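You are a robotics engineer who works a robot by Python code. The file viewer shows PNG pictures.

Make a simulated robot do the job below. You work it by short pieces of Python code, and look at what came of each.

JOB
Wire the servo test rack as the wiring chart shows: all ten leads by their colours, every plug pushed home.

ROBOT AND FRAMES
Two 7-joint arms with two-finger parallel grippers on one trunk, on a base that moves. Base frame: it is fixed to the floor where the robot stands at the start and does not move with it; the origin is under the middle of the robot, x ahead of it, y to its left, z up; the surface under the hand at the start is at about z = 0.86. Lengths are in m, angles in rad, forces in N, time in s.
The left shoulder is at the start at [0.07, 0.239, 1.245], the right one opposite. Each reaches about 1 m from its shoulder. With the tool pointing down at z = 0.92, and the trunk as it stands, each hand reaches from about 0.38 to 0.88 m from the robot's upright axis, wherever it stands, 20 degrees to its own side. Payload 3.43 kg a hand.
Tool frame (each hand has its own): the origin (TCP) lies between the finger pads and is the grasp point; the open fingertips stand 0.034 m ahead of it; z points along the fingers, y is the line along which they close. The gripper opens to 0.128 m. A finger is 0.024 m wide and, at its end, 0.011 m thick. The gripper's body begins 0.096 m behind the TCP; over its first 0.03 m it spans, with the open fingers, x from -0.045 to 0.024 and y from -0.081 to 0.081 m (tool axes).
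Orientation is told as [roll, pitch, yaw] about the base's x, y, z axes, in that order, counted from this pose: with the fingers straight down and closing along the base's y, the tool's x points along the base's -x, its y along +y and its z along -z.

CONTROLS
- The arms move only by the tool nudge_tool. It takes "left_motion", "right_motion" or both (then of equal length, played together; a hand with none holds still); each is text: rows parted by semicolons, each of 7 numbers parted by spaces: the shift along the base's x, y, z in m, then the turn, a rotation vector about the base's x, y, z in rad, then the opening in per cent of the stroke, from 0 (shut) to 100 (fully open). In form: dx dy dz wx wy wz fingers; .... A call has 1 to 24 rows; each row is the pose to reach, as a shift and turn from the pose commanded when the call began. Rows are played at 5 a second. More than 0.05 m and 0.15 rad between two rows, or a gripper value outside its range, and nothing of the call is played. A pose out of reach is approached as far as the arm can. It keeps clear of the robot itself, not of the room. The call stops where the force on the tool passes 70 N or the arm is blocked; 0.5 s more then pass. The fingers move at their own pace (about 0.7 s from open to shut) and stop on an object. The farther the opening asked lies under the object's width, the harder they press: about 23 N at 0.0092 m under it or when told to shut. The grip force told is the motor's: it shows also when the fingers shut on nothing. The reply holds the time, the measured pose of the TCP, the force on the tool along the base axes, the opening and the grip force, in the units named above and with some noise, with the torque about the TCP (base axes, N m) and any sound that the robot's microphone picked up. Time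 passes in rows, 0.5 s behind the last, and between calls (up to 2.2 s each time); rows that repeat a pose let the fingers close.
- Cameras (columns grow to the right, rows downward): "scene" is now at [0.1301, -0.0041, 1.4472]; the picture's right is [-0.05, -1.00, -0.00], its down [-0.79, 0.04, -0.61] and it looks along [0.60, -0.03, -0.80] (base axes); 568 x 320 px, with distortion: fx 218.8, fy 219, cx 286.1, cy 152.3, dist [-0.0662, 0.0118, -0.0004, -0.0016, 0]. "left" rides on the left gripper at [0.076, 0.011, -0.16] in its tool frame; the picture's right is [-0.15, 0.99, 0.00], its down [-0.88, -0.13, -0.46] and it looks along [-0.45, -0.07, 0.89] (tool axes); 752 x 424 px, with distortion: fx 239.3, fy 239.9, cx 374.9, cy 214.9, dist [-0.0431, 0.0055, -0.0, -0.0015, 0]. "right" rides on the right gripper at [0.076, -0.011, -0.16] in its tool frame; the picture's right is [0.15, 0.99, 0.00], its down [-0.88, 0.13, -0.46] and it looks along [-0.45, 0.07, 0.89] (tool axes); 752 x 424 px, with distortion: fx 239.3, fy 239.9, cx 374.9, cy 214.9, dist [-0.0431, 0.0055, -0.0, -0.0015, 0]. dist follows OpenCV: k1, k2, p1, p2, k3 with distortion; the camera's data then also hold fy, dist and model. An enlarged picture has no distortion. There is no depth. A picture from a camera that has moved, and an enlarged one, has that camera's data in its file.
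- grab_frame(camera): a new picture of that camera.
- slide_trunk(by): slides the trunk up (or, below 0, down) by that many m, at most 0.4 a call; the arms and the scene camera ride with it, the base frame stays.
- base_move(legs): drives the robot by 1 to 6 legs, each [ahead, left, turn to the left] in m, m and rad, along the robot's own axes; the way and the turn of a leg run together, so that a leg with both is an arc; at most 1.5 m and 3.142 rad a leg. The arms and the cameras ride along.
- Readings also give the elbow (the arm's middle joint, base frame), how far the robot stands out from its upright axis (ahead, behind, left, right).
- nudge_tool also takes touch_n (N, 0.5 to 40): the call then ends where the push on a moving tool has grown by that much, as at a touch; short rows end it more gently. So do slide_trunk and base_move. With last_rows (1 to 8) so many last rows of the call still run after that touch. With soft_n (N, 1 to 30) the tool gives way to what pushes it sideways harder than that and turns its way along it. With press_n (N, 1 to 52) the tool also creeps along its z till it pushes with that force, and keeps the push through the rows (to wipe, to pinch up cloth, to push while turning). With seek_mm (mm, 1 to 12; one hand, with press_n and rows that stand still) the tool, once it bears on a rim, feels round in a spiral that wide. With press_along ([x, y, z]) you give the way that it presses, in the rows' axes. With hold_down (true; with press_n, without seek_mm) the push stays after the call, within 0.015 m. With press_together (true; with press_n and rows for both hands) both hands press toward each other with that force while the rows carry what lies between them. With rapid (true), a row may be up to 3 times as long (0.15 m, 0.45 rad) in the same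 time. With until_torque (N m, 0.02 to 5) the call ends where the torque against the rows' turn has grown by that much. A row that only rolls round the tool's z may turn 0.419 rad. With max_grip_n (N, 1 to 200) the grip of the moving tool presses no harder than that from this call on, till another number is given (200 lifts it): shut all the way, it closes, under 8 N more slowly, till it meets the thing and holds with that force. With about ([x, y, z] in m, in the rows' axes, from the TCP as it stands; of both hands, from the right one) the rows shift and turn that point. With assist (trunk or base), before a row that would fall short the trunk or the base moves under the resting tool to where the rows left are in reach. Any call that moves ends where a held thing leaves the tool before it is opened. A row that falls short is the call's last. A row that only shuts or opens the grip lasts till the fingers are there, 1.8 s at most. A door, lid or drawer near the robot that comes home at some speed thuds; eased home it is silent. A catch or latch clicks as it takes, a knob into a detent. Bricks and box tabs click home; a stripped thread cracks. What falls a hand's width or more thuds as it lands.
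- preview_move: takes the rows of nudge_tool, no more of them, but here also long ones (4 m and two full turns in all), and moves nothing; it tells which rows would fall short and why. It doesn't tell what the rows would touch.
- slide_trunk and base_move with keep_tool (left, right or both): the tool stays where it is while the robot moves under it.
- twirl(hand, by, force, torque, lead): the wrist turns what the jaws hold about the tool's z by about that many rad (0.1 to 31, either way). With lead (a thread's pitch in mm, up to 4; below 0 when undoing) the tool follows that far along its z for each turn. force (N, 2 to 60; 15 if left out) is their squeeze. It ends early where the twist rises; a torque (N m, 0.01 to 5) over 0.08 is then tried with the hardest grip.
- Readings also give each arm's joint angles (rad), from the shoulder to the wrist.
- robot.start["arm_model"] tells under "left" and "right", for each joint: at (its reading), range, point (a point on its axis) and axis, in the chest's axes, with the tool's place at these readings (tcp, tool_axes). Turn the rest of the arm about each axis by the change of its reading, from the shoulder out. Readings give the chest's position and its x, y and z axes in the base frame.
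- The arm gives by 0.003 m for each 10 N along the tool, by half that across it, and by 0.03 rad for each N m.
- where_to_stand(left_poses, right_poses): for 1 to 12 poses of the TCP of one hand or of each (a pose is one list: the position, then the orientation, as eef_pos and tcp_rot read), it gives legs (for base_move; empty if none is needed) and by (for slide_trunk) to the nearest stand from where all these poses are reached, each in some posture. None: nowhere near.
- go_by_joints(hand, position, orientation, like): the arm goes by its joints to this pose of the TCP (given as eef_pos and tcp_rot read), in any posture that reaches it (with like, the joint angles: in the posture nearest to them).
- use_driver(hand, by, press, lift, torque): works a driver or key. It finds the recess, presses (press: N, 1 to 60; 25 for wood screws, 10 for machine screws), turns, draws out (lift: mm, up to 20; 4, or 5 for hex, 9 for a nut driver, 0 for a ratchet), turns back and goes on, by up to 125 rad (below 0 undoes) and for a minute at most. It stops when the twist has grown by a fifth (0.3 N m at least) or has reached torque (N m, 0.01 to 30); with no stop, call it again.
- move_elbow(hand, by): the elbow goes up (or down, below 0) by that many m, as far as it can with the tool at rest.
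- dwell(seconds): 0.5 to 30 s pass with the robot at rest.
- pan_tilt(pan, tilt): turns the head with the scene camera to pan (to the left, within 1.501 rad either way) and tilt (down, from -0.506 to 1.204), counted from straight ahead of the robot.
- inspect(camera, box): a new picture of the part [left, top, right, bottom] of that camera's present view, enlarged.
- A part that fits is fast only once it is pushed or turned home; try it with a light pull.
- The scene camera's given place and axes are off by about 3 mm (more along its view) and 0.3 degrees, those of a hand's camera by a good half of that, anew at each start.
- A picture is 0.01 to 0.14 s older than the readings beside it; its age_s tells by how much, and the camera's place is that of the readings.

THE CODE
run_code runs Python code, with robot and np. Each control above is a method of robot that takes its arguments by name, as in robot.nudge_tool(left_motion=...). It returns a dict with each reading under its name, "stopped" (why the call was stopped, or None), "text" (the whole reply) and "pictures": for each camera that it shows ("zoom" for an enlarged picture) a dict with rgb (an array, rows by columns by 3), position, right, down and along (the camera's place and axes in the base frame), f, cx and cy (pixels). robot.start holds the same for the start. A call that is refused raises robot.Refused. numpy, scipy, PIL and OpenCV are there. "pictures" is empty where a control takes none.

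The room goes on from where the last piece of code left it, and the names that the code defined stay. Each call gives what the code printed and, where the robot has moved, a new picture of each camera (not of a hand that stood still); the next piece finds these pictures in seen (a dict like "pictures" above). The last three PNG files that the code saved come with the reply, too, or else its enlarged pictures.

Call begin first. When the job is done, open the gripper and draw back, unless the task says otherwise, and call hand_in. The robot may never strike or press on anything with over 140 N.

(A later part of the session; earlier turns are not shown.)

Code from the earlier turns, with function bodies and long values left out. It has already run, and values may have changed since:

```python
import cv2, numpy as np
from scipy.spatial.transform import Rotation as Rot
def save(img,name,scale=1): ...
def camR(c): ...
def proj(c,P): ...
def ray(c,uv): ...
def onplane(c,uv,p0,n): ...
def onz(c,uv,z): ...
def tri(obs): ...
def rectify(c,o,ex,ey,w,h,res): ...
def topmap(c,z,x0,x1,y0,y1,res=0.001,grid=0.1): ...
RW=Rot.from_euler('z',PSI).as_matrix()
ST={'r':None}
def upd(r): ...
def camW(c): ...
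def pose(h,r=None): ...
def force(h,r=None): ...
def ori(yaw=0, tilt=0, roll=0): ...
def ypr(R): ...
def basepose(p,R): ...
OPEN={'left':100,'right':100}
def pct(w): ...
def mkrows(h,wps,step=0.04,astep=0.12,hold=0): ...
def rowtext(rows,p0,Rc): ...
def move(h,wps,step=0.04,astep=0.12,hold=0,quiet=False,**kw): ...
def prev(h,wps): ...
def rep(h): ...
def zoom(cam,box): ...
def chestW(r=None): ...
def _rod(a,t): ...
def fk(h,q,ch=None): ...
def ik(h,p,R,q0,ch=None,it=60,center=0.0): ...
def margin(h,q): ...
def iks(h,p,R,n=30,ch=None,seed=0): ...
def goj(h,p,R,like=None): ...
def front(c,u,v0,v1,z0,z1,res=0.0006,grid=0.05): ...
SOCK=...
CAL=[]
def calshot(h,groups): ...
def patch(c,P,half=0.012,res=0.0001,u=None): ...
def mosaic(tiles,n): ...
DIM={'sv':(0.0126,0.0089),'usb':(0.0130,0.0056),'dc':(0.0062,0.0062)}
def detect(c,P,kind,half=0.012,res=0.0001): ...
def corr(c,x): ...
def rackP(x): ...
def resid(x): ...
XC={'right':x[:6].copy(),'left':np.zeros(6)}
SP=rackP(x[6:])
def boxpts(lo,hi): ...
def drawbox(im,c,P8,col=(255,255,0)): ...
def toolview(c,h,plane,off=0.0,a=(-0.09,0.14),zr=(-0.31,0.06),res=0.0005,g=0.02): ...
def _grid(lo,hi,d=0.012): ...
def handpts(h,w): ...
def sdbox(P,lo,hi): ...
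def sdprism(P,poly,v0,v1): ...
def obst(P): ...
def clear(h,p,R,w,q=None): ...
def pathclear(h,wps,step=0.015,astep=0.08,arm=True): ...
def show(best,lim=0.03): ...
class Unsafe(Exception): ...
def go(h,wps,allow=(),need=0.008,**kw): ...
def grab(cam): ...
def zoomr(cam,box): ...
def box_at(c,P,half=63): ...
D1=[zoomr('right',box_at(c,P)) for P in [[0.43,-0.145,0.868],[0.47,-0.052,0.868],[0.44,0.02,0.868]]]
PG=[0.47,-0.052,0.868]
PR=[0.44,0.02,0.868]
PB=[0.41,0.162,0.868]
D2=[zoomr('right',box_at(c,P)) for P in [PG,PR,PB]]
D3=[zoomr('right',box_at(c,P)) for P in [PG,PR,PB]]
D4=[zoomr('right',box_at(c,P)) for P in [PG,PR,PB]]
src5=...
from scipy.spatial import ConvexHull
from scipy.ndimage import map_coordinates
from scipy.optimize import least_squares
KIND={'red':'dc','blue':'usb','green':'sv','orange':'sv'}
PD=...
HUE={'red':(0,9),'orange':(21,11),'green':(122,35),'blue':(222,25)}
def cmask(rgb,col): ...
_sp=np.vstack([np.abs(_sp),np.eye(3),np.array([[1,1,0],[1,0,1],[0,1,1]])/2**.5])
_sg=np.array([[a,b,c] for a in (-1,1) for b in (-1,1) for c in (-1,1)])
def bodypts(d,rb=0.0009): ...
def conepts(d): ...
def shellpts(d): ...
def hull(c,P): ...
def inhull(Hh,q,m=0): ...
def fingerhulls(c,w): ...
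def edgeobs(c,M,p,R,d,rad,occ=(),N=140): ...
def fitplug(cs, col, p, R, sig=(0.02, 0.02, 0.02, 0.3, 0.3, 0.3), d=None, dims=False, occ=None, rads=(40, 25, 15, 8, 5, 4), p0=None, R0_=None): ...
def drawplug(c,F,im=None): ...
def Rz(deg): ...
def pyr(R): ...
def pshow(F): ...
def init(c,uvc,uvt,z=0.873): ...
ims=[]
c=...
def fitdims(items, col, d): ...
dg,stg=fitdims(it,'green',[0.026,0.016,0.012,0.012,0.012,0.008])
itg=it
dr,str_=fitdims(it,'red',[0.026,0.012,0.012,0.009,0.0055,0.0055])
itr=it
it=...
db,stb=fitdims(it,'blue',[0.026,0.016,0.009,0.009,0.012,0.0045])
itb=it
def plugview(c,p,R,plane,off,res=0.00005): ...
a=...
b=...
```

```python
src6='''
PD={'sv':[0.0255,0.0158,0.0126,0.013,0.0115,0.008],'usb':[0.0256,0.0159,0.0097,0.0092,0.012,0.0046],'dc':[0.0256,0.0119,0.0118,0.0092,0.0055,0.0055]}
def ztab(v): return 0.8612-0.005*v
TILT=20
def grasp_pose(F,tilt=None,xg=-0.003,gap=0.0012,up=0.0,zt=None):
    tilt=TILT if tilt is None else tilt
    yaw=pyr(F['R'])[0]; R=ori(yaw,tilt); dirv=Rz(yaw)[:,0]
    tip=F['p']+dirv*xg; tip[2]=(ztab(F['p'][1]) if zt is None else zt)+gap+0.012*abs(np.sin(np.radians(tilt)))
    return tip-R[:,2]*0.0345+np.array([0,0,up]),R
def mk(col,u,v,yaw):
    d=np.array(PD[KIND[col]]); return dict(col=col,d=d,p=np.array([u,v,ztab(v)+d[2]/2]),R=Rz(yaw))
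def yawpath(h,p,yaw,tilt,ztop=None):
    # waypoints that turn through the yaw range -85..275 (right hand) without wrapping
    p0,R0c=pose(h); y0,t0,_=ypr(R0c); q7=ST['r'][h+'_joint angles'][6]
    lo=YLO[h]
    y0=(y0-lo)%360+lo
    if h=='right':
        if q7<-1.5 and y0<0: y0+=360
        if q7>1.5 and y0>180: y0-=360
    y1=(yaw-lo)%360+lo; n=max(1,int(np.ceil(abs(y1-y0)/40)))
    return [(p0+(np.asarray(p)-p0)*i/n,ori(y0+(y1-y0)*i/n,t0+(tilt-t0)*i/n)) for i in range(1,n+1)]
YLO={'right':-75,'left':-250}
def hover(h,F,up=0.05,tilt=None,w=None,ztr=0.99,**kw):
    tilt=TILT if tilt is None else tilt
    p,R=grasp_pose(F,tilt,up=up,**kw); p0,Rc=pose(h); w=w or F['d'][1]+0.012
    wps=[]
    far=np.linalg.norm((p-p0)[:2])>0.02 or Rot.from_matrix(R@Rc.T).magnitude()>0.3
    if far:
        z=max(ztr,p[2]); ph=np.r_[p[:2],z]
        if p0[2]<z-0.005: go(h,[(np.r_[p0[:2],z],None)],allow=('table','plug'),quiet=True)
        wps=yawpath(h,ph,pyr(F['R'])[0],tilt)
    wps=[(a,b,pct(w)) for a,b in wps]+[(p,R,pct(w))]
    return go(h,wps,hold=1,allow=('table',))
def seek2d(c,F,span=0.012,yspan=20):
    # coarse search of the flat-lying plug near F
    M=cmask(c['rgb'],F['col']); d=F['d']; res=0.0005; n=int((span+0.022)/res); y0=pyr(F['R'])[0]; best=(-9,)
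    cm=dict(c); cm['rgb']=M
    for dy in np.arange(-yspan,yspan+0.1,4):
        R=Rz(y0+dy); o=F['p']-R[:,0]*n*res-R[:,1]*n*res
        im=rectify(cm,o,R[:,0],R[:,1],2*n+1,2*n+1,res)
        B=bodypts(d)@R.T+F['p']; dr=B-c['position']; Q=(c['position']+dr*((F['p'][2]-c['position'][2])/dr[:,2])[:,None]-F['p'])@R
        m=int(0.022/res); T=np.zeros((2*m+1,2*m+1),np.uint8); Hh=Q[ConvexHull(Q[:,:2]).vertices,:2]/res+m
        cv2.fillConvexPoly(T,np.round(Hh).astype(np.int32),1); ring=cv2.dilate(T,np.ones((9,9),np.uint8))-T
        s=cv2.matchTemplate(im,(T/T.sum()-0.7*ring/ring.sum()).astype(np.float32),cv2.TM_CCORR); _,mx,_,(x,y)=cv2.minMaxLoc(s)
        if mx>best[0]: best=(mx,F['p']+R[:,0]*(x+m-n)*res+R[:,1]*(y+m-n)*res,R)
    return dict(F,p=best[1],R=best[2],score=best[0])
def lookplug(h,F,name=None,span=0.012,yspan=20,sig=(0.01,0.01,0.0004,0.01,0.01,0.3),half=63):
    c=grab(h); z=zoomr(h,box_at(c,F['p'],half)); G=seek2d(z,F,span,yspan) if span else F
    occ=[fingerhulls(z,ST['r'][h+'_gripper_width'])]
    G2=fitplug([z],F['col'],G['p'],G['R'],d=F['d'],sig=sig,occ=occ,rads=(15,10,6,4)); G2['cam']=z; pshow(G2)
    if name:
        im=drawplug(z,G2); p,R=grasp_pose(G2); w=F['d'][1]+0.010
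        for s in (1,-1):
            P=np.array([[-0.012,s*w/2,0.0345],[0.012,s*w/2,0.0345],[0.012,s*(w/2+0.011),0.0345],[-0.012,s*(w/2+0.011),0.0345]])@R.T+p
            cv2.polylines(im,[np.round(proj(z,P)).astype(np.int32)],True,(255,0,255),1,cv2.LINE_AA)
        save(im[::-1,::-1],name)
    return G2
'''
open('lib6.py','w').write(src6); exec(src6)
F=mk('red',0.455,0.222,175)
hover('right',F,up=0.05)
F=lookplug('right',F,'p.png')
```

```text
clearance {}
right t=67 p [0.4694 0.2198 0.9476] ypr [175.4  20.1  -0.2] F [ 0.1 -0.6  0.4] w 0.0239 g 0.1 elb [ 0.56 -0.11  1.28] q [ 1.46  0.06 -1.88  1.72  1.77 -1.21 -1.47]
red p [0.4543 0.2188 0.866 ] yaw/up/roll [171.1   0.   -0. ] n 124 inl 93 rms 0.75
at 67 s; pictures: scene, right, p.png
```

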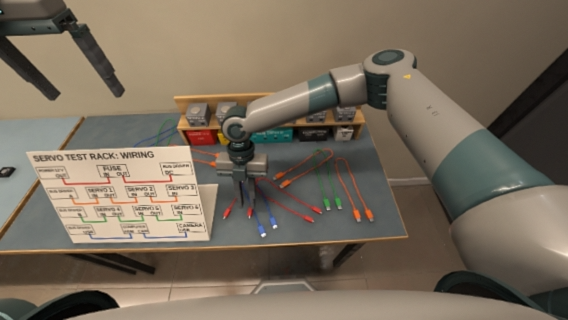

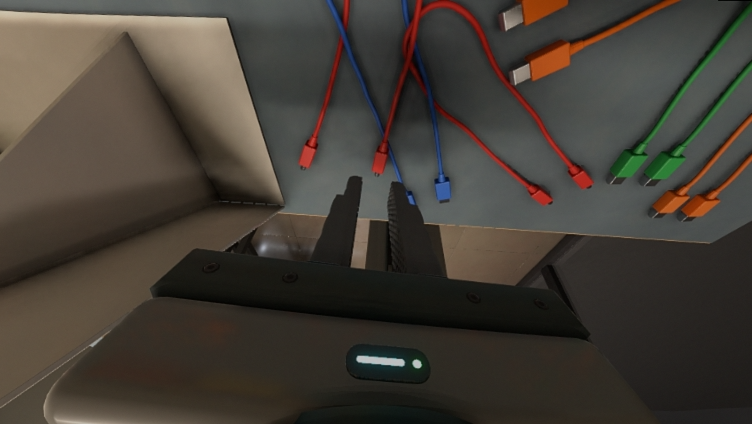

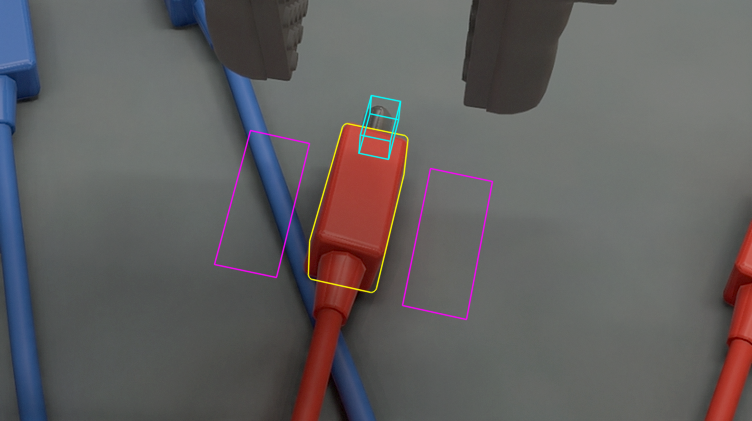

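```python
F2=fitplug([F['cam']],'red',F['p'],F['R'],sig=(0.01,0.01,0.002,0.3,0.3,0.3),rads=(15,10,6,4)); pshow(F2)
p,R=grasp_pose(F2,gap=0.0048,xg=-0.002)
go('right',[(p+[0,0,0.018],R,pct(0.021))],hold=1,allow=('table',))
F3=lookplug('right',F2,'p.png',span=0,sig=(0.01,0.01,0.002,0.3,0.3,0.3))
```

```text
red p [0.4547 0.2188 0.8663] yaw/up/roll [170.8   5.    0.3] n 119 inl 100 rms 0.70
clearance {}
right t=68 p [0.4661 0.2178 0.9189] ypr [170.6  19.8   0. ] F [-0.5 -0.2 -0.3] w 0.0208 g 0.0 elb [ 0.55 -0.12  1.26] q [ 1.42  0.07 -1.92  1.71  1.71 -1.15 -1.4 ]
red p [0.4566 0.218  0.8666] yaw/up/roll [170.2   1.3  -5.6] n 107 inl 73 rms 0.87
at 68 s; pictures: scene, right, p.png
```

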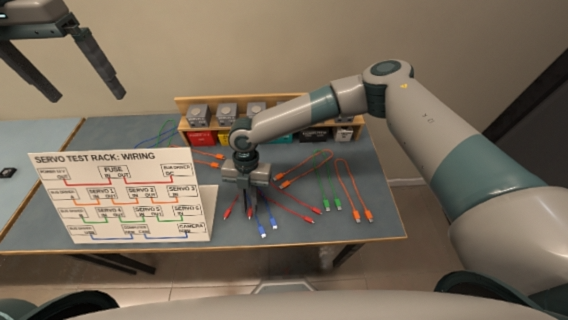

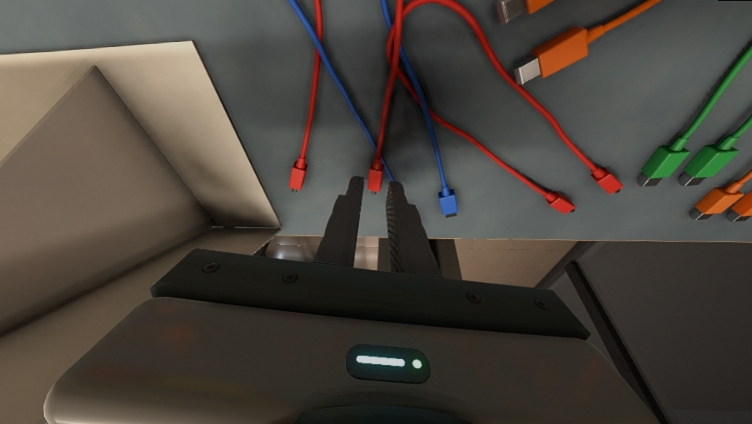

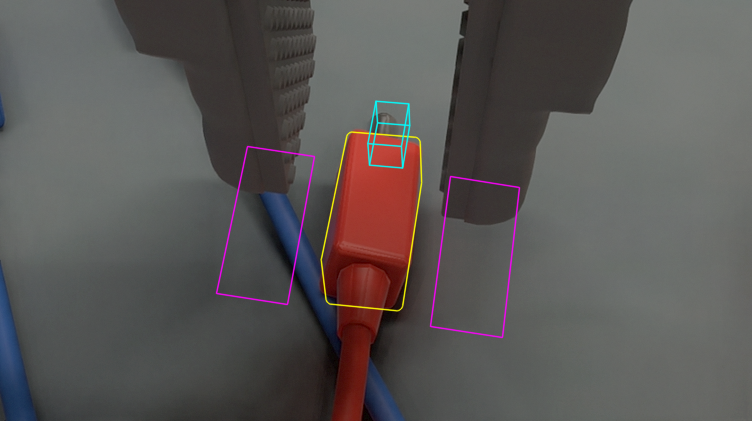

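```python
z=F3['cam']; M=cmask(z['rgb'],'red')
a=z['rgb'][::-1,::-1][80:360,280:480]; b=(np.stack([M]*3,-1)*255).astype(np.uint8)[::-1,::-1][80:360,280:480]
F4=fitplug([F3['cam'],F['cam']],'red',F['p'],F['R'],sig=(0.01,0.01,0.002,0.3,0.3,0.3),rads=(30,20,15,10,6,4)); pshow(F4)
cc=drawplug(z,F4)[::-1,::-1][80:360,280:480]
save(np.hstack([(255*(a/255)**0.7).astype(np.uint8),b,cc]),'a.png',2.4)
```

```text
red p [0.4546 0.2187 0.8653] yaw/up/roll [172.1  -2.3  -1.6] n 187 inl 139 rms 0.75
at 68 s; pictures: a.png
```

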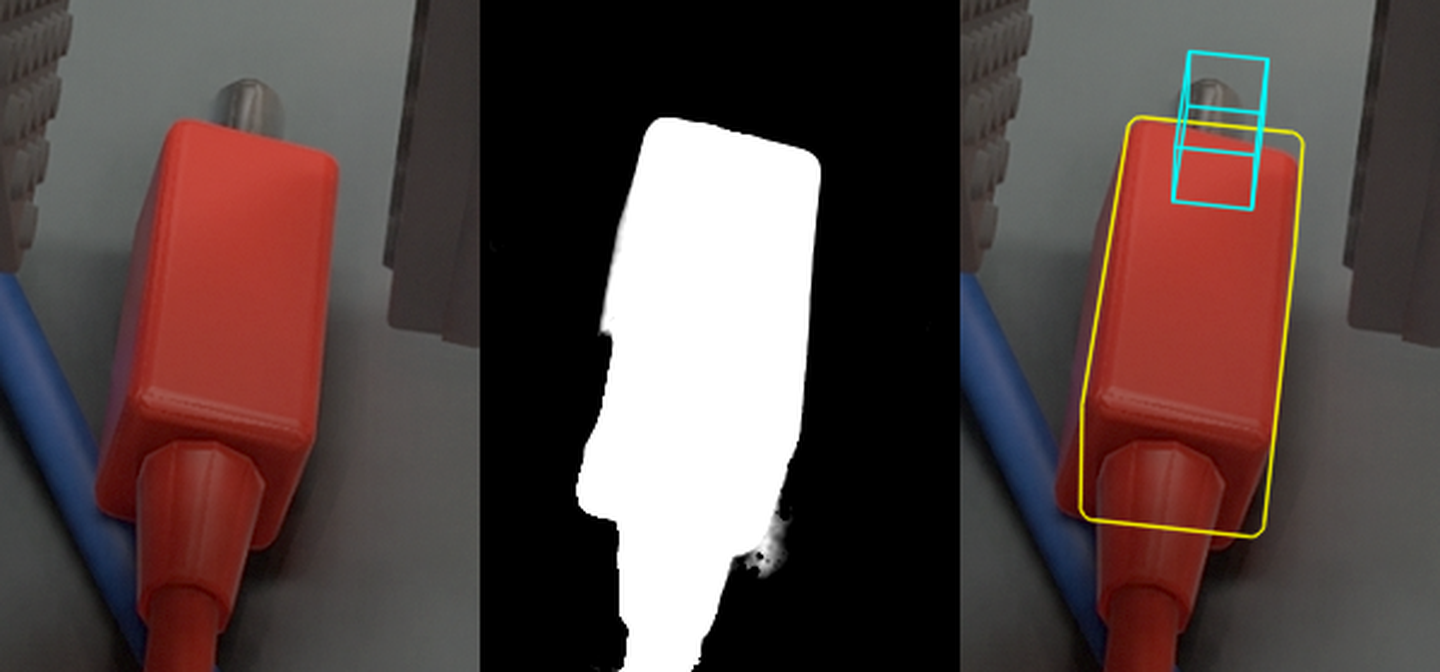

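```python
src7='''
HUE={'red':(-7,15),'orange':(21,11),'green':(122,35),'blue':(222,25)}
def cmask(rgb,col):
    f=cv2.GaussianBlur(rgb.astype(np.float32),(0,0),0.8)/255
    hsv=cv2.cvtColor(f,cv2.COLOR_RGB2HSV); h0,dh=HUE[col]
    d=np.abs((hsv[...,0]-h0+180)%360-180); chroma=f.max(2)-f.min(2)
    sat=chroma/(f.max(2)+0.03)
    return (np.clip((sat-0.24)/0.2,0,1)*np.clip((dh*1.3-d)/(0.3*dh),0,1)).astype(np.float32)
def fitmulti(cs,col,p,R,starts,**kw):
    best=None
    for dp,rv in starts:
        G=fitplug(cs,col,p+np.asarray(dp),R@Rot.from_rotvec(np.radians(rv)).as_matrix(),p0=p,R0_=R,**kw)
        if best is None or G['inl']>best['inl']: best=G
    return best
FREE=[((0,0,0),(0,0,0)),((0,0,0.001),(14,5,0)),((0,0,0.001),(-14,5,0)),((0,0,0.001),(0,10,0))]
def lookplug(h,F,name=None,span=0.012,yspan=20,half=63,gkw={}):
    c=grab(h); z=zoomr(h,box_at(c,F['p'],half)); G=seek2d(z,F,span,yspan) if span else F
    occ=[fingerhulls(z,ST['r'][h+'_gripper_width'])]
    G2=fitplug([z],F['col'],G['p'],G['R'],d=F['d'],sig=(0.01,0.01,0.0004,0.01,0.01,0.3),occ=occ,rads=(15,10,6,4))
    if G2['inl']<0.88*G2['n'] or G2['inl']<85:
        G3=fitmulti([z],F['col'],G['p'],G['R'],FREE,d=F['d'],sig=(0.01,0.01,0.0015,0.5,0.3,0.3),occ=occ,rads=(20,15,10,6,4))
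        if G3['inl']>G2['inl']+6: G2=G3
    G2['cam']=z; pshow(G2)
    if name:
        im=drawplug(z,G2); p,R=grasp_pose(G2,**gkw); w=F['d'][1]+0.010
        for s in (1,-1):
            P=np.array([[-0.012,s*w/2,0.0345],[0.012,s*w/2,0.0345],[0.012,s*(w/2+0.011),0.0345],[-0.012,s*(w/2+0.011),0.0345]])@R.T+p
            cv2.polylines(im,[np.round(proj(z,P)).astype(np.int32)],True,(255,0,255),1,cv2.LINE_AA)
        save(im[::-1,::-1],name)
    return G2
def settle(h,p,R,tol=0.0004,n=3,g=None,**kw):
    # repeat small corrections till the measured pose is at the aim
    for i in range(n):
        pp,RR=pose(h)
        if np.linalg.norm(pp-p)<tol and Rot.from_matrix(R@RR.T).magnitude()<0.008: break
        move(h,[(p,R,g)],hold=1,quiet=True,**kw)
def grip(h,w,hold=4):
    return move(h,[(None,None,pct(w))],hold=hold)
def inhand(h,F,name=None,zs=0.0005,z=None,prior=None):
    # F: plug in the world now (guess). Fit in the plane between the pads.
    if z is None:
        c=grab(h); z=zoomr(h,box_at(c,F['p']+F['R'][:,0]*0.006,63))
    p,R=z['tcp']; occ=[fingerhulls(z,F['d'][1]+0.0002)]
    G=fitmulti([z],F['col'],F['p'],F['R'],[((0,0,0),(0,0,0)),((0,0,0),(0,6,0)),((0,0,0),(0,-6,0))],d=F['d'],sig=prior or (0.005,0.005,zs,0.02,0.1,0.02),occ=occ,rads=(15,10,6,4))
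    G['cam']=z; G['pt']=R.T@(G['p']-p); G['Rt']=R.T@G['R']; pshow(G); print('  in tool mm',(G['pt']*1000).round(1))
    if name: save(drawplug(z,G)[::-1,::-1],name)
    return G
def carried(h,G):
    p,R=pose(h); return dict(G,p=p+R@G['pt'],R=R@G['Rt'])
'''
open('lib7.py','w').write(src7); exec(src7)
F4=fitmulti([F3['cam']],'red',F['p'],F['R'],FREE,sig=(0.01,0.01,0.0015,0.5,0.3,0.3),rads=(20,15,10,6,4)); pshow(F4)
p,R=grasp_pose(F4,gap=0.0048,xg=-0.002)
go('right',[(p+[0,0,0.006],R),(p,R)],step=0.004,hold=1,allow=('table',)); settle('right',p,R); rep('right')
grip('right',0)
Fg=dict(F4,R=Rz(pyr(F4['R'])[0]))
G=inhand('right',Fg,'p.png',zs=0.0015)
```

```text
red p [0.4558 0.2179 0.8662] yaw/up/roll [173.3  -3.2  10. ] n 122 inl 115 rms 0.56
clearance {'finger/table': 3}
right t=69 p [0.4677 0.2155 0.9015] ypr [173.   20.    0.3] F [-0.5  0.6 -0.6] w 0.0208 g 0.1 elb [ 0.55 -0.11  1.25] q [ 1.39  0.06 -1.94  1.67  1.7  -1.16 -1.46]
right t=71 p [0.4682 0.2163 0.902 ] ypr [173.1  19.6  -0.3] F [ 0.2 -0.  -0.6] w 0.0208 g 0.0 elb [ 0.55 -0.11  1.25] q [ 1.39  0.06 -1.94  1.68  1.69 -1.15 -1.45]
right t=73 p [0.4671 0.2163 0.8997] ypr [173.1  19.6  -0.3] F [ 0.4 -0.1 -1.1] w 0.011 g 22.8 elb [ 0.55 -0.11  1.25] q [ 1.39  0.06 -1.94  1.68  1.69 -1.15 -1.45]
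red p [0.4534 0.2168 0.8663] yaw/up/roll [173.4  -0.4   0.1] n 31 inl 27 rms 0.61
  in tool mm [-1.7  1.3 36. ]
at 73 s; pictures: scene, right, p.png
```

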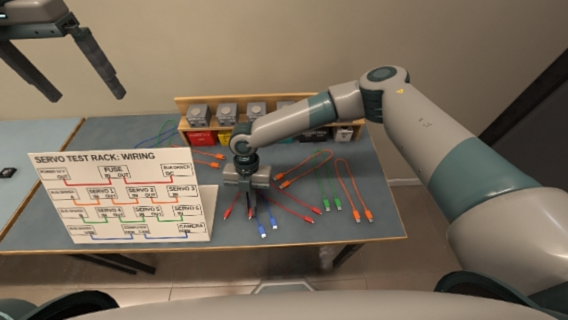

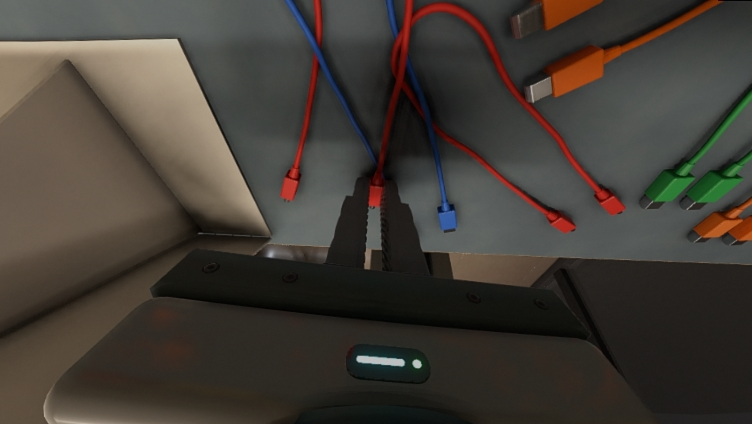

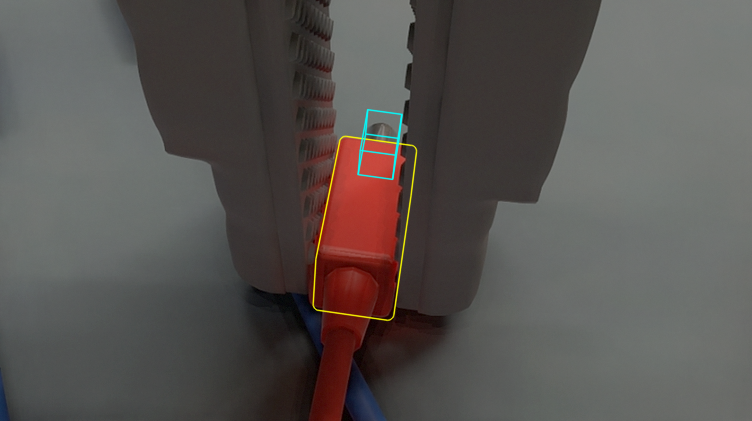

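```python
p,R=pose('right')
go('right',[(p+[0,0,0.04],R)],step=0.015,hold=1,allow=('table',))
for i in range(6):
    upd(robot.dwell(seconds=0.5)); c=camW(robot.grab_frame(camera='right')['pictures']['right']); p,R=pose('right')
    print(p.round(4),ypr(R).round(2),c['position'].round(4),c['along'].round(4),c['right'].round(4),force('right').round(1),ST['r']['right_joint angles'])
G2=inhand('right',carried('right',G),'p.png',zs=0.0015)
```

```text
clearance {'finger/table': 14}
right t=74 p [0.4679 0.2155 0.9422] ypr [173.1  19.7  -0.3] F [ 0.4 -0.2 -0.1] w 0.011 g 23.0 elb [ 0.56 -0.12  1.27] q [ 1.45  0.07 -1.9   1.74  1.74 -1.18 -1.42]
[0.4681 0.2155 0.9421] [173.15  19.65  -0.29] [0.5929 0.211  1.0672] [-0.7258  0.0231 -0.6875] [ 0.017  -0.9985 -0.0514] [ 0.2 -0.8 -0.9] [1.454, 0.072, -1.902, 1.735, 1.744, -1.183, -1.422]
[0.4681 0.2154 0.942 ] [173.15  19.65  -0.29] [0.5928 0.2109 1.0671] [-0.7259  0.023  -0.6875] [ 0.017  -0.9985 -0.0514] [ 0.5  0.1 -0.9] [1.454, 0.072, -1.902, 1.735, 1.744, -1.182, -1.422]
[0.4681 0.2154 0.942 ] [173.15  19.65  -0.29] [0.5928 0.2109 1.0671] [-0.7259  0.023  -0.6875] [ 0.017  -0.9985 -0.0514] [ 0.2 -0.5 -0.9] [1.454, 0.072, -1.902, 1.735, 1.744, -1.183, -1.422]
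[0.4681 0.2154 0.942 ] [173.15  19.65  -0.29] [0.5928 0.2109 1.0671] [-0.7259  0.023  -0.6875] [ 0.017  -0.9985 -0.0513] [ 0.1 -0.4 -1.9] [1.454, 0.072, -1.902, 1.735, 1.744, -1.183, -1.422]
[0.4681 0.2154 0.942 ] [173.15  19.65  -0.29] [0.5928 0.2109 1.0671] [-0.7259  0.023  -0.6875] [ 0.0171 -0.9985 -0.0513] [-0.6 -0.  -0.4] [1.454, 0.072, -1.902, 1.735, 1.744, -1.183, -1.422]
[0.4681 0.2154 0.9421] [173.15  19.65  -0.29] [0.5928 0.2109 1.0671] [-0.7258  0.023  -0.6875] [ 0.017  -0.9985 -0.0514] [-0.2 -0.4 -1.4] [1.454, 0.072, -1.902, 1.735, 1.744, -1.183, -1.422]
red p [0.4529 0.2154 0.9087] yaw/up/roll [174.3  -2.6   0.1] n 69 inl 41 rms 0.88
  in tool mm [-2.9  2.  36.5]
at 77 s; pictures: scene, right, p.png
```

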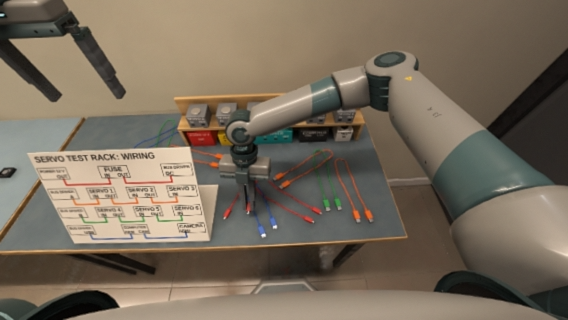

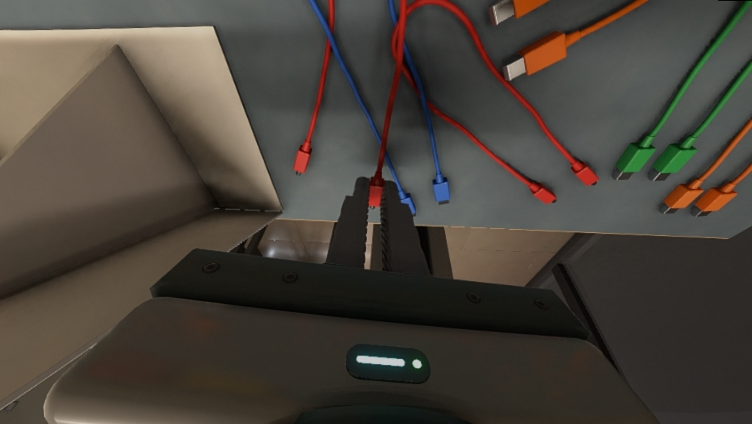

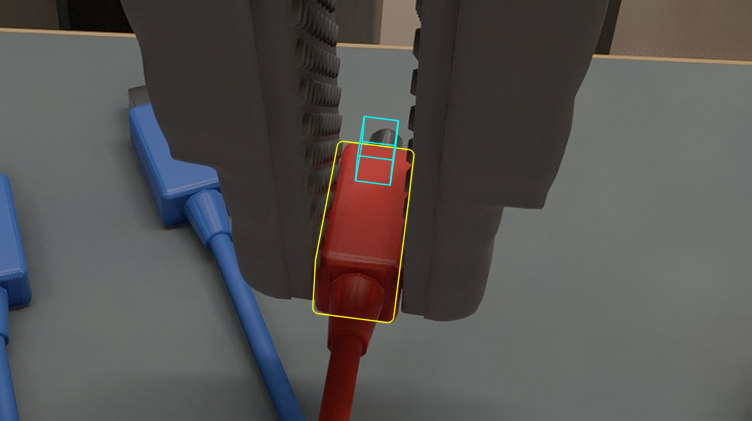

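```python
for nm,c in [('F',F['cam']),('F3',F3['cam']),('G',G['cam']),('G2',G2['cam']),('D1',D1[0]),('D2',D2[0]),('D3',D3[0]),('D4',D4[0])]:
    p,R=c['tcp']; print(nm,(R.T@(c['position']-p)*1000).round(2),(R.T@c['along']).round(4),(R.T@c['right']).round(4),c['f'],c['cx'],c['cy'])
def norm_view(c,x0=-0.12,x1=0.12,y0=-0.2,y1=0.02,f=2400):
    # resample to a fixed virtual camera (normalised coords)
    w=int((x1-x0)*f);h=int((y1-y0)*f); X,Y=np.meshgrid(x0+np.arange(w)/f,y0+np.arange(h)/f)
    return cv2.remap(c['rgb'],(X*c['f']+c['cx']).astype(np.float32),(Y*c['f']+c['cy']).astype(np.float32),cv2.INTER_CUBIC)
a=norm_view(G['cam']);b=norm_view(G2['cam'])
save(np.hstack([a[::-1,::-1],b[::-1,::-1]]),'a.png')
```

```text
F [  72.99   -9.42 -161.5 ] [-0.4477  0.0581  0.8923] [0.1438 0.9896 0.0077] 1402.8 362.6 536.9
F3 [  76.24   -7.51 -160.69] [-0.4461  0.0592  0.893 ] [0.145  0.9894 0.0068] 1409.8 374.6 425.8
G [  75.22   -8.45 -162.08] [-0.4483  0.0599  0.8919] [0.1453 0.9894 0.0066] 1413.3 386.7 331.1
G2 [  73.82   -8.99 -161.49] [-0.4468  0.0605  0.8926] [0.1453 0.9894 0.0057] 1413.3 380.9 325.3
D1 [  74.41   -9.1  -160.12] [-0.4491  0.0589  0.8915] [0.147  0.9891 0.0087] 1314.8 133.8 1090.5
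D2 [  74.04   -8.88 -161.77] [-0.4491  0.0605  0.8914] [0.1475 0.989  0.0072] 1357.4 362.3 949.7
D3 [  75.03   -9.37 -162.48] [-0.4478  0.0577  0.8922] [0.1457 0.9893 0.0092] 1269.0 -59.4 1193.8
D4 [  74.26  -10.16 -161.62] [-0.4486  0.0578  0.8918] [0.1454 0.9893 0.009 ] 1328.7 -377.4 732.4
at 77 s; pictures: a.png
```

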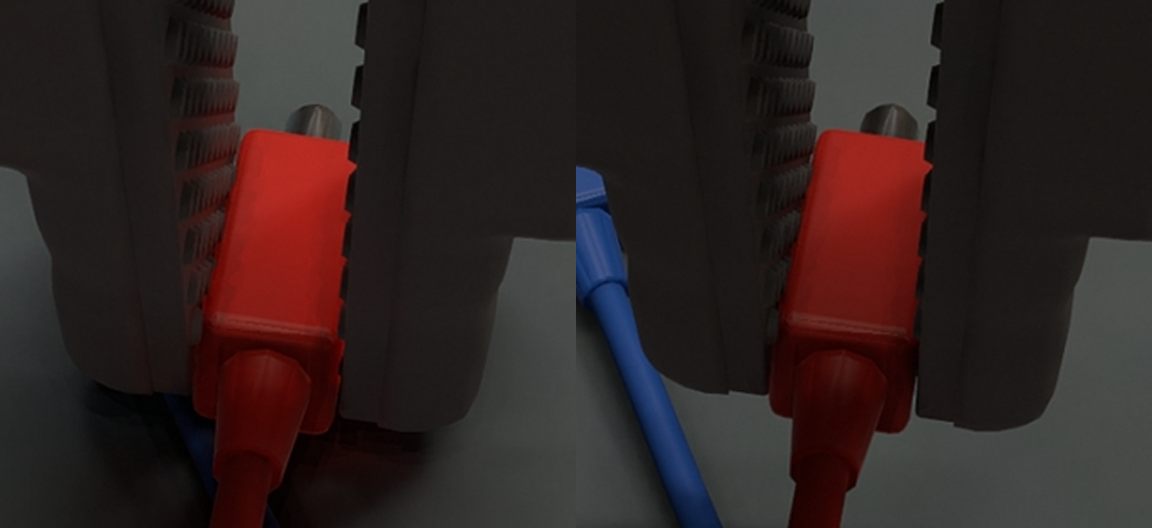

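```python
def tool_for(G,ptip,Rp):
    # tool pose that puts the plug's tip at ptip with plug axes Rp
    R=Rp@G['Rt'].T; pc=np.asarray(ptip)-Rp[:,0]*(G['d'][0]/2+G['d'][3]); return pc-R@G['pt'],R
G['Rt']=ori(0,20).T@Rot.from_euler('y',1.5,degrees=True).as_matrix()
p,R=tool_for(G,SP['Fo']+[-0.02,0,0],np.eye(3)); print(p,ypr(R))
r=go('right',[([0.50,0.22,0.96],ori(160,20)),([0.56,0.24,0.96],ori(120,20)),([0.61,0.26,0.96],ori(80,20)),([0.65,0.275,0.955],ori(40,20)),([0.675,0.285,0.945],ori(0,20))],step=0.02,astep=0.1,hold=1)
print(r['pictures'].keys())
```

```text
[0.68875806 0.28996679 0.91998927] [ 0.  21.5  0. ]
clearance {}
right t=84 p [0.6734 0.2868 0.9429] ypr [-0.1 20.   0.1] F [0.6 0.4 0.4] w 0.011 g 22.8 elb [ 0.55 -0.04  1.28] q [ 1.45 -0.12 -1.88  1.39  1.13 -1.26  1.66]
dict_keys([])
at 84 s; pictures: scene, right
```

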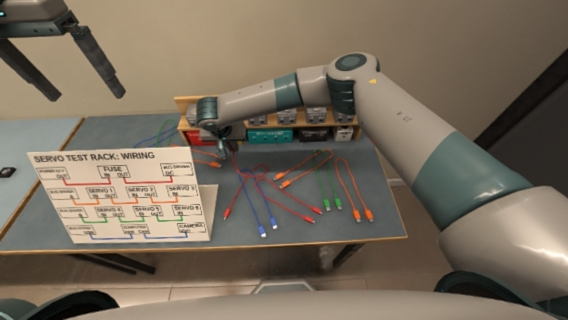

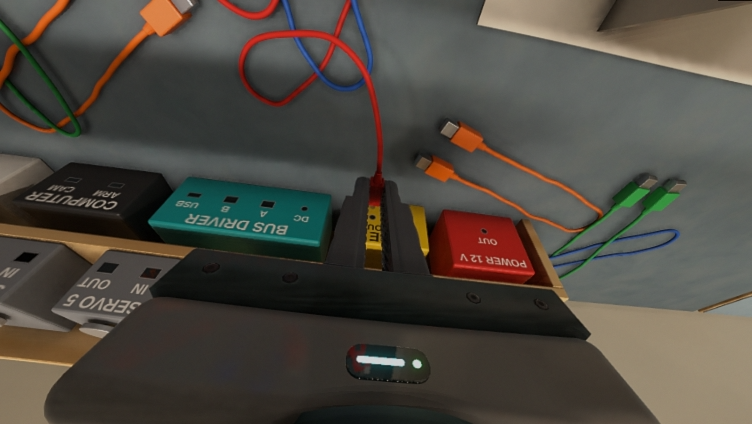

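```python
p,R=tool_for(G,SP['Fo']+[-0.015,0,0],np.eye(3))
go('right',[(p,R)],step=0.01,hold=1,allow=('table','rack'))
def rel(h,dp,rv=(0,0,0),n=1,hold=1,g=None,**kw):
    g=OPEN[h] if g is None else g; OPEN[h]=g
    rows=[np.r_[RW@(np.asarray(dp,float)*min(1,i/n)),RW@(np.asarray(rv,float)*min(1,i/n)),g] for i in range(1,n+hold+1)]
    r=upd(robot.nudge_tool(**{h+'_motion':'; '.join(' '.join('%.5f'%x for x in row) for row in rows)},**kw))
    if r['stopped']: print('STOPPED',r['stopped'])
    return r
c=grab('right'); bx=box_at(c,SP['Fo']+[-0.02,0,0]); tiles=[]; cum=np.zeros(3)
for d in [(0,0,0),(0,0,0.001),(0,0,0.001),(0,0,-0.001),(0,0,-0.001),(0,-0.001,0),(0,0.001,0),(0.001,0,0),(-0.001,0,0),(0,0,0.0003),(0,0,0.0003)]:
    if any(d): rel('right',d); cum+=d
    z=zoomr('right',bx); Q,s=detect(z,SP['Fo'],'dc',half=0.008)
    print((cum*1000).round(1),'tcp',(pose('right')[0]*1000).round(1),ypr(pose('right')[1]).round(2),'cam',(z['position']*1000).round(1),z['along'].round(4),'sock',(Q*1000).round(2),round(s,2))
save(z['rgb'][::-1,::-1],'p.png')
```

```text
clearance {}
right t=85 p [0.6942 0.2894 0.9203] ypr [-0.2 21.4  0.2] F [-0.7  0.2 -0.3] w 0.011 g 22.8 elb [ 0.54 -0.03  1.26] q [ 1.41 -0.14 -1.9   1.3   1.09 -1.22  1.62]
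[0. 0. 0.] tcp [694.2 289.4 920.3] [-0.17 21.37  0.17] cam [ 566.6  281.2 1043.1] [ 0.7417  0.0594 -0.6681] sock [745.55 291.29 889.04] 0.97
[0. 0. 1.] tcp [695.  289.1 921.5] [-0.29 21.37  0.29] cam [ 567.4  279.6 1043.9] [ 0.7418  0.0603 -0.6679] sock [745.55 289.9  888.51] 0.89
[0. 0. 2.] tcp [695.8 288.8 922.4] [-0.17 21.37  0.17] cam [ 566.4  280.1 1045.8] [ 0.7423  0.0589 -0.6675] sock [745.55 290.53 888.78] 0.98
[0. 0. 1.] tcp [695.9 288.8 922.5] [-0.17 21.37  0.17] cam [ 566.3  280.2 1046. ] [ 0.7425  0.0589 -0.6673] sock [745.55 290.54 888.83] 0.94
[0. 0. 0.] tcp [695.2 289.8 920.5] [-0.17 21.37  0.17] cam [ 567.7  280.2 1044.1] [ 0.7422  0.0594 -0.6675] sock [745.55 290.56 889.94] 0.98
[ 0. -1.  0.] tcp [693.3 288.  921.2] [-0.17 21.37  0.17] cam [ 565.9  278.6 1043.3] [ 0.7427  0.0596 -0.667 ] sock [745.55 289.61 888.19] 1.03
[0. 0. 0.] tcp [695.1 288.4 921.2] [-0.17 21.37  0.17] cam [ 567.3  280.6 1044. ] [ 0.742   0.0586 -0.6679] sock [745.55 290.79 889.04] 0.95
[1. 0. 0.] tcp [695.  288.5 921.1] [-0.17 21.37  0.17] cam [ 567.2  280.6 1043.9] [ 0.742   0.059  -0.6677] sock [745.55 290.67 889.06] 0.94
[0. 0. 0.] tcp [695.  288.5 921.1] [-0.17 21.37  0.17] cam [ 567.2  280.6 1043.9] [ 0.742   0.059  -0.6678] sock [745.55 290.67 889.07] 0.94
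[0.  0.  0.3] tcp [695.  288.5 921.1] [-0.17 21.37  0.17] cam [ 567.2  280.6 1043.9] [ 0.7421  0.0589 -0.6677] sock [745.55 290.67 889.04] 0.93
[0.  0.  0.6] tcp [695.  288.5 921.1] [-0.17 21.37  0.17] cam [ 567.2  280.6 1043.9] [ 0.7421  0.0589 -0.6677] sock [745.55 290.68 889.04] 0.93
at 91 s; pictures: scene, right, p.png
```

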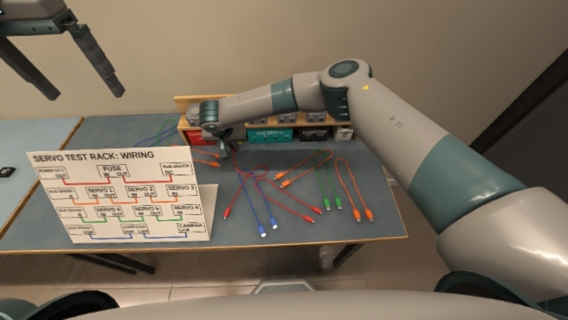

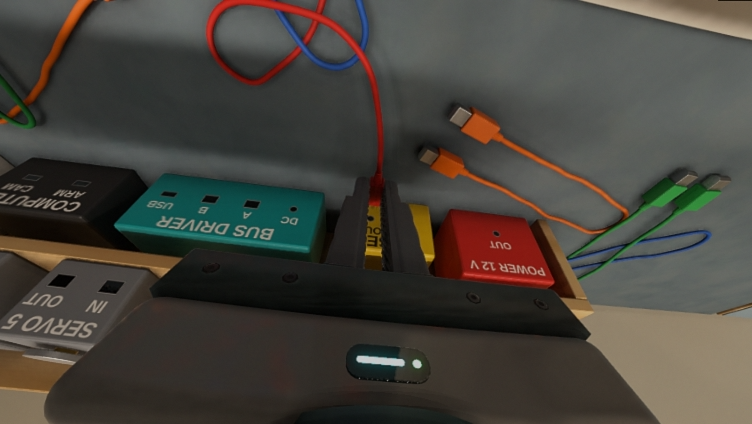

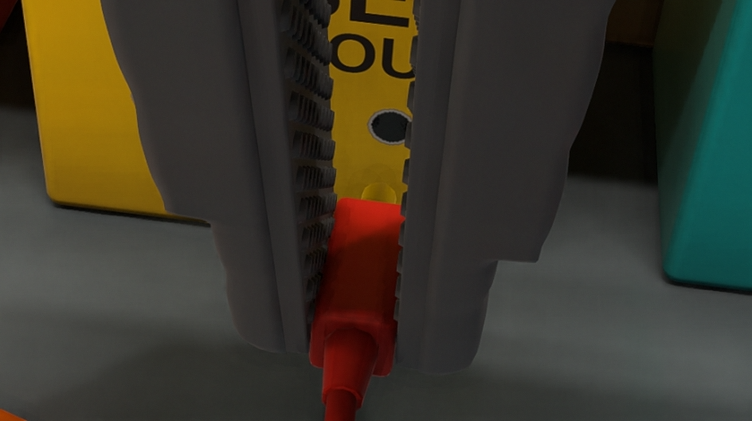

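```python
# mean camera-in-tool (of the corrected camera) over all pictures so far
lst=[corr(c,XC['right']) for c in CAL[::2]]; tc=[c['tcp'] for c in CAL[::2]]
for c in [F['cam'],F3['cam'],G['cam'],G2['cam'],D1[0],D2[0],D3[0],D4[0],z]: lst.append(c); tc.append(c['tcp'])
CT_p=np.mean([R.T@(c['position']-p) for c,(p,R) in zip(lst,tc)],0)
CT_R=Rot.from_matrix([R.T@camR(c).T for c,(p,R) in zip(lst,tc)]).mean().as_matrix()
print(CT_p,CT_R.T)
CT={'right':(CT_p,CT_R)}
def intool(c,h='right'):
    d=dict(c); d['position']=CT[h][0].copy(); d['right'],d['down'],d['along']=CT[h][1].T; d['tcp']=(np.zeros(3),np.eye(3)); return d
def gridview(c,o,ex,ey,xr,yr,res=0.00006,g=0.002):
    im=rectify(c,o+ex*xr[0]+ey*yr[1],ex,-ey,int((xr[1]-xr[0])/res),int((yr[1]-yr[0])/res),res).copy(); im=(255*(im/255.)**0.55).astype(np.uint8)
    for s in np.arange(np.ceil(xr[0]/g),xr[1]/g):
        for t in np.arange(np.ceil(yr[0]/g),yr[1]/g):
            cv2.drawMarker(im,(int(round((s*g-xr[0])/res)),int(round((yr[1]-t*g)/res))),(255,255,0) if t else (0,255,255),0,4,1)
        cv2.putText(im,'%d'%round(s*g*1000),(int((s*g-xr[0])/res)-8,12),0,0.35,(255,255,0),1)
    return im
ct=intool(G2['cam']); Rt=ori(0,20).T@Rot.from_euler('y',1.5,degrees=True).as_matrix(); pt=np.array([-0.002,0,0.0362])
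a=gridview(ct,pt,Rt[:,0],Rt[:,1],(-0.03,0.03),(-0.011,0.011))
b=gridview(ct,pt+Rt[:,2]*0.0059,Rt[:,0],Rt[:,1],(-0.03,0.03),(-0.011,0.011))
save(np.vstack([a,b]),'a.png')
```

```text
[ 0.07445304 -0.00917953 -0.16116309] [[ 0.14581438  0.98928286  0.00758875]
 [-0.88215164  0.13348849 -0.45165175]
 [-0.44782435  0.05916289  0.89216204]]
at 91 s; pictures: a.png
```

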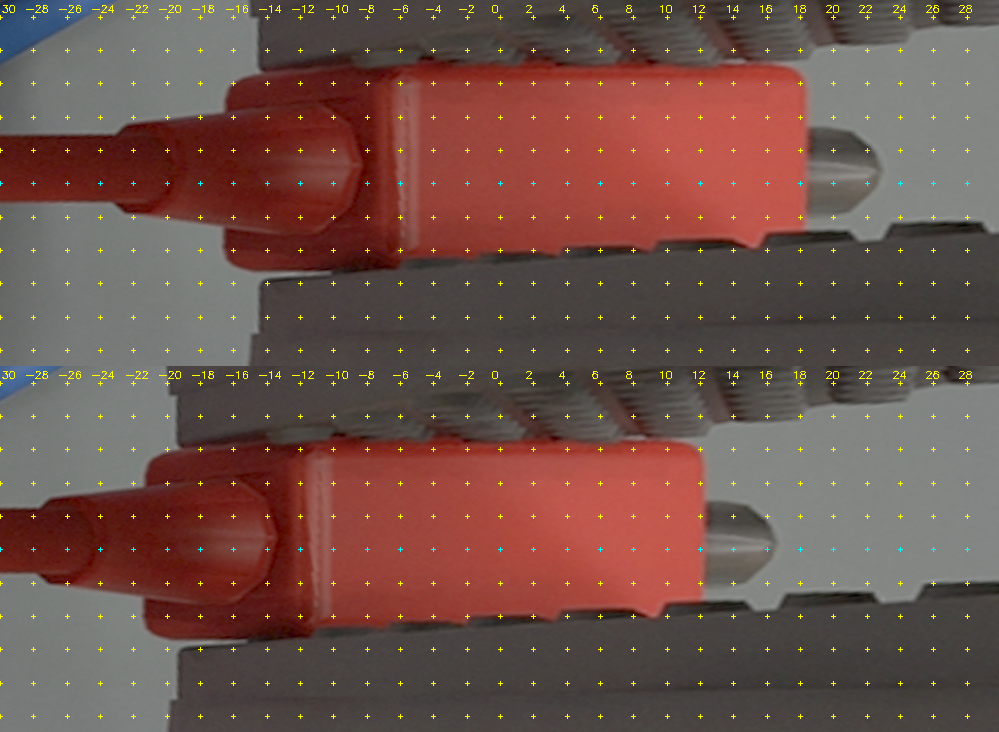

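```python
CT['right']=(CT_p+[0,-0.0008,0],CT_R)
src8='''
def toolpose(c,h='right'):
    # tool pose as implied by a picture's camera place
    R=camR(c).T@CT[h][1].T; return c['position']-R@CT[h][0],R
def bestpose(c,h='right'):
    p1,R1=toolpose(c,h); p2,R2=c['tcp']; return (p1+p2)/2,Rot.from_matrix([R1,R1,R2]).mean().as_matrix()
def placed(c,h,p,R):
    d=dict(c); d['position']=p+R@CT[h][0]; d['right'],d['down'],d['along']=(R@CT[h][1]).T; d['tcp']=(p,R); return d
ZBOX=[311,165,437,236]
def Rtool(ang): return ori(0,ang).T     # plug axes in the tool when the tool is tilted by ang against the plug
def fit_inhand(z,col,pt,ang,h='right',sx=0.006,sz=0.0007,sa=1.0,d=None,rads=(25,15,8,5,4)):
    d=np.array(d if d is not None else PD[KIND[col]]); c=intool(z,h); M=cmask(c['rgb'],col); R0_=Rtool(ang); pt=np.array(pt,float); pt[1]=0; x=np.zeros(3)
    def un(x): return pt+R0_[:,0]*x[0]+R0_[:,2]*x[1],Rtool(ang+x[2]*1000)
    for rad in rads:
        p,R=un(x); X,q,n=edgeobs(c,M,p,R,d,rad,(),N=400)
        k=(np.abs(X[:,1])<d[1]/2-0.0013)&(X[:,1]>-d[1]/2+0.003)|((X[:,0]<0)&(np.abs(X[:,1])<d[1]/2-0.0012)); X,q,n=X[k],q[k],n[k]
        def f(x):
            p,R=un(x); e=((proj(c,X@R.T+p)-q)*n).sum(1); s=max(0.7,rad/6); e=np.sign(e)*s*np.sqrt(np.log1p((e/s)**2))
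            return np.r_[e*0.25,x[0]/sx,x[1]/sz,x[2]*1000/sa]
        so=least_squares(f,x,x_scale=1e-3); x=so.x
    p,R=un(x); e=so.fun[:-3]*4
    G=dict(col=col,d=d,pt=p,Rt=R,ang=ang+x[2]*1000,cam=z,nf=int((X[:,0]>0).sum()),nr=int((X[:,0]<0).sum()),rms=float(np.sqrt(np.mean(e**2))) if len(e) else 9)
    print('in hand mm',(p*1000).round(1),'ang %.1f'%G['ang'],'shift',(x[:2]*1000).round(1),'nf/nr',G['nf'],G['nr'],'rms %.2f'%G['rms']); return G
def tipof(G,p,R): return p+R@(G['pt']+G['Rt'][:,0]*(G['d'][0]/2+G['d'][3]))
def sockoutline(P,kind):
    w,h=DIM[kind]
    if kind=='dc': t=np.linspace(0,2*np.pi,24); return P+np.stack([0*t,np.cos(t),np.sin(t)],1)*w/2
    return P+np.array([[0,-w,-h],[0,w,-h],[0,w,h],[0,-w,h]])/2
def detect2(c,P,kind,occ,half=0.012,res=0.0001,span=0.004):
    # socket rim match with the hidden parts masked out
    n0=int(round(2*half/res))+1; O=np.ones(c['rgb'].shape[:2],np.uint8)
    for Hh in occ: cv2.fillConvexPoly(O,np.round(Hh).astype(np.int32),0)
    O=cv2.erode(O,np.ones((5,5),np.uint8)).astype(np.float32); cm=dict(c); cm['rgb']=O
    V=np.clip(patch(cm,P,half,res),0,1)
    g=cv2.cvtColor(patch(c,P,half,res),cv2.COLOR_RGB2GRAY).astype(np.float32); g=np.log(cv2.GaussianBlur(g,(0,0),1.0)+10)
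    gx=cv2.Sobel(g,cv2.CV_32F,1,0,ksize=3)/8*V; gy=cv2.Sobel(g,cv2.CV_32F,0,1,ksize=3)/8*V
    gx=np.tanh(gx*12); gy=np.tanh(gy*12)
    w,h=DIM[kind]; n=int((w+0.002)/res)|1; m=int((h+0.002)/res)|1
    X,Y=np.meshgrid((np.arange(n)-n//2)*res,(np.arange(m)-m//2)*res)
    d=(np.hypot(X,Y)-w/2 if kind=='dc' else np.maximum(np.abs(X)-w/2,np.abs(Y)-h/2)).astype(np.float32)
    W=np.exp(-(d/0.0002)**2); ny,nx=np.gradient(d/res); W/=W.sum()
    s=cv2.matchTemplate(gx,(W*nx).astype(np.float32),cv2.TM_CCORR)+cv2.matchTemplate(gy,(W*ny).astype(np.float32),cv2.TM_CCORR)
    yy,xx=np.mgrid[:s.shape[0],:s.shape[1]]; s[(np.abs((xx+n//2)*res-half)>span)|(np.abs((yy+m//2)*res-half)>span)]=-1
    _,mx,_,(x,y)=cv2.minMaxLoc(s)
    return np.array([P[0],P[1]+half-(x+n//2)*res,P[2]+half-(y+m//2)*res]),mx
def aim(h,G,k,name=None,refit=True,z=None):
    z=z or zoomr(h,ZBOX); p,R=bestpose(z,h); c=placed(z,h,p,R)
    if refit: G=fit_inhand(z,G['col'],G['pt'],G['ang'],h,sx=0.001,sz=0.0003,sa=0.5,rads=(12,8,5,4))
    Pw=dict(G,p=p+R@G['pt'],R=R@G['Rt']); tip=tipof(G,p,R); kind=SOCK[k][2]
    occ=fingerhulls(c,G['d'][1]-0.0004)+[hull(c,bodypts(G['d'])@Pw['R'].T+Pw['p']),hull(c,shellpts(G['d'])@Pw['R'].T+Pw['p'])]
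    Q,s=detect2(c,SP[k],kind,occ,half=0.013); e=Q-tip
    print(k,'gap %.1f  dv %.1f  dz %.1f mm'%tuple(e*1000),'score %.2f'%s,'sock-model',((Q-SP[k])[1:]*1000).round(1),'plug ypr',pyr(Pw['R']).round(1),'F',force(h).round(1))
    if name:
        im=drawplug(c,Pw); cv2.polylines(im,[np.round(proj(c,sockoutline(Q,kind))*8).astype(np.int32)],True,(255,0,255),1,cv2.LINE_AA,3)
        save(im[::-1,::-1][:,176:576],name)
    return G,e,s,Pw
'''
open('lib8.py','w').write(src8); exec(src8)
H=fit_inhand(G2['cam'],'red',[-0.002,0,0.0362],23.2)
H=fit_inhand(G['cam'],'red',[-0.002,0,0.0362],23.2)
p,R=bestpose(G['cam']); print('plug at grasp',p+R@H['pt'],ztab(0.217)+0.0059)
H,e,s,Pw=aim('right',H,'Fo','p.png')
```

```text
in hand mm [-2.4  0.  36.4] ang 23.2 shift [0.4 0. ] nf/nr 40 10 rms 0.35
in hand mm [-2.4  0.  36.3] ang 23.1 shift [0.4 0. ] nf/nr 40 4 rms 0.43
plug at grasp [0.45320154 0.2172771  0.86661591] 0.866015
in hand mm [-1.7  0.  36.1] ang 23.2 shift [-0.6 -0.1] nf/nr 40 11 rms 0.54
Fo gap 13.6  dv 0.2  dz 1.7 mm score 0.78 sock-model [-1.6  1.9] plug ypr [-0.1 -1.8  0.1] F [ 0.2  0.4 -0.2]
at 91 s; pictures: p.png
```

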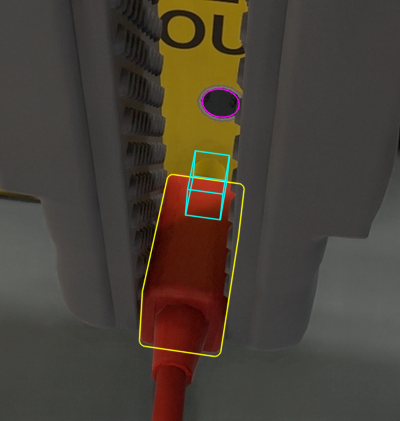

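```python
a=norm_view(G2['cam'],-0.05,0.05,-0.2,-0.0,3000);b=norm_view(H['cam'],-0.05,0.05,-0.2,-0.0,3000)
g=lambda im:(255*(im/255.)**0.55).astype(np.uint8)
im=np.hstack([g(a)[::-1,::-1],g(b)[::-1,::-1]]).copy()
for y in range(0,600,25): cv2.line(im,(0,y),(600,y),(255,255,0),1) if y%50==0 else None
save(im,'a.png',1.5)
print(G2['cam']['f'],G2['cam']['cx'],G2['cam']['cy'],H['cam']['f'],H['cam']['cx'],H['cam']['cy'])
```

```text
1413.3 380.9 325.3 1415.2 380.6 295.8
at 91 s; pictures: a.png
```

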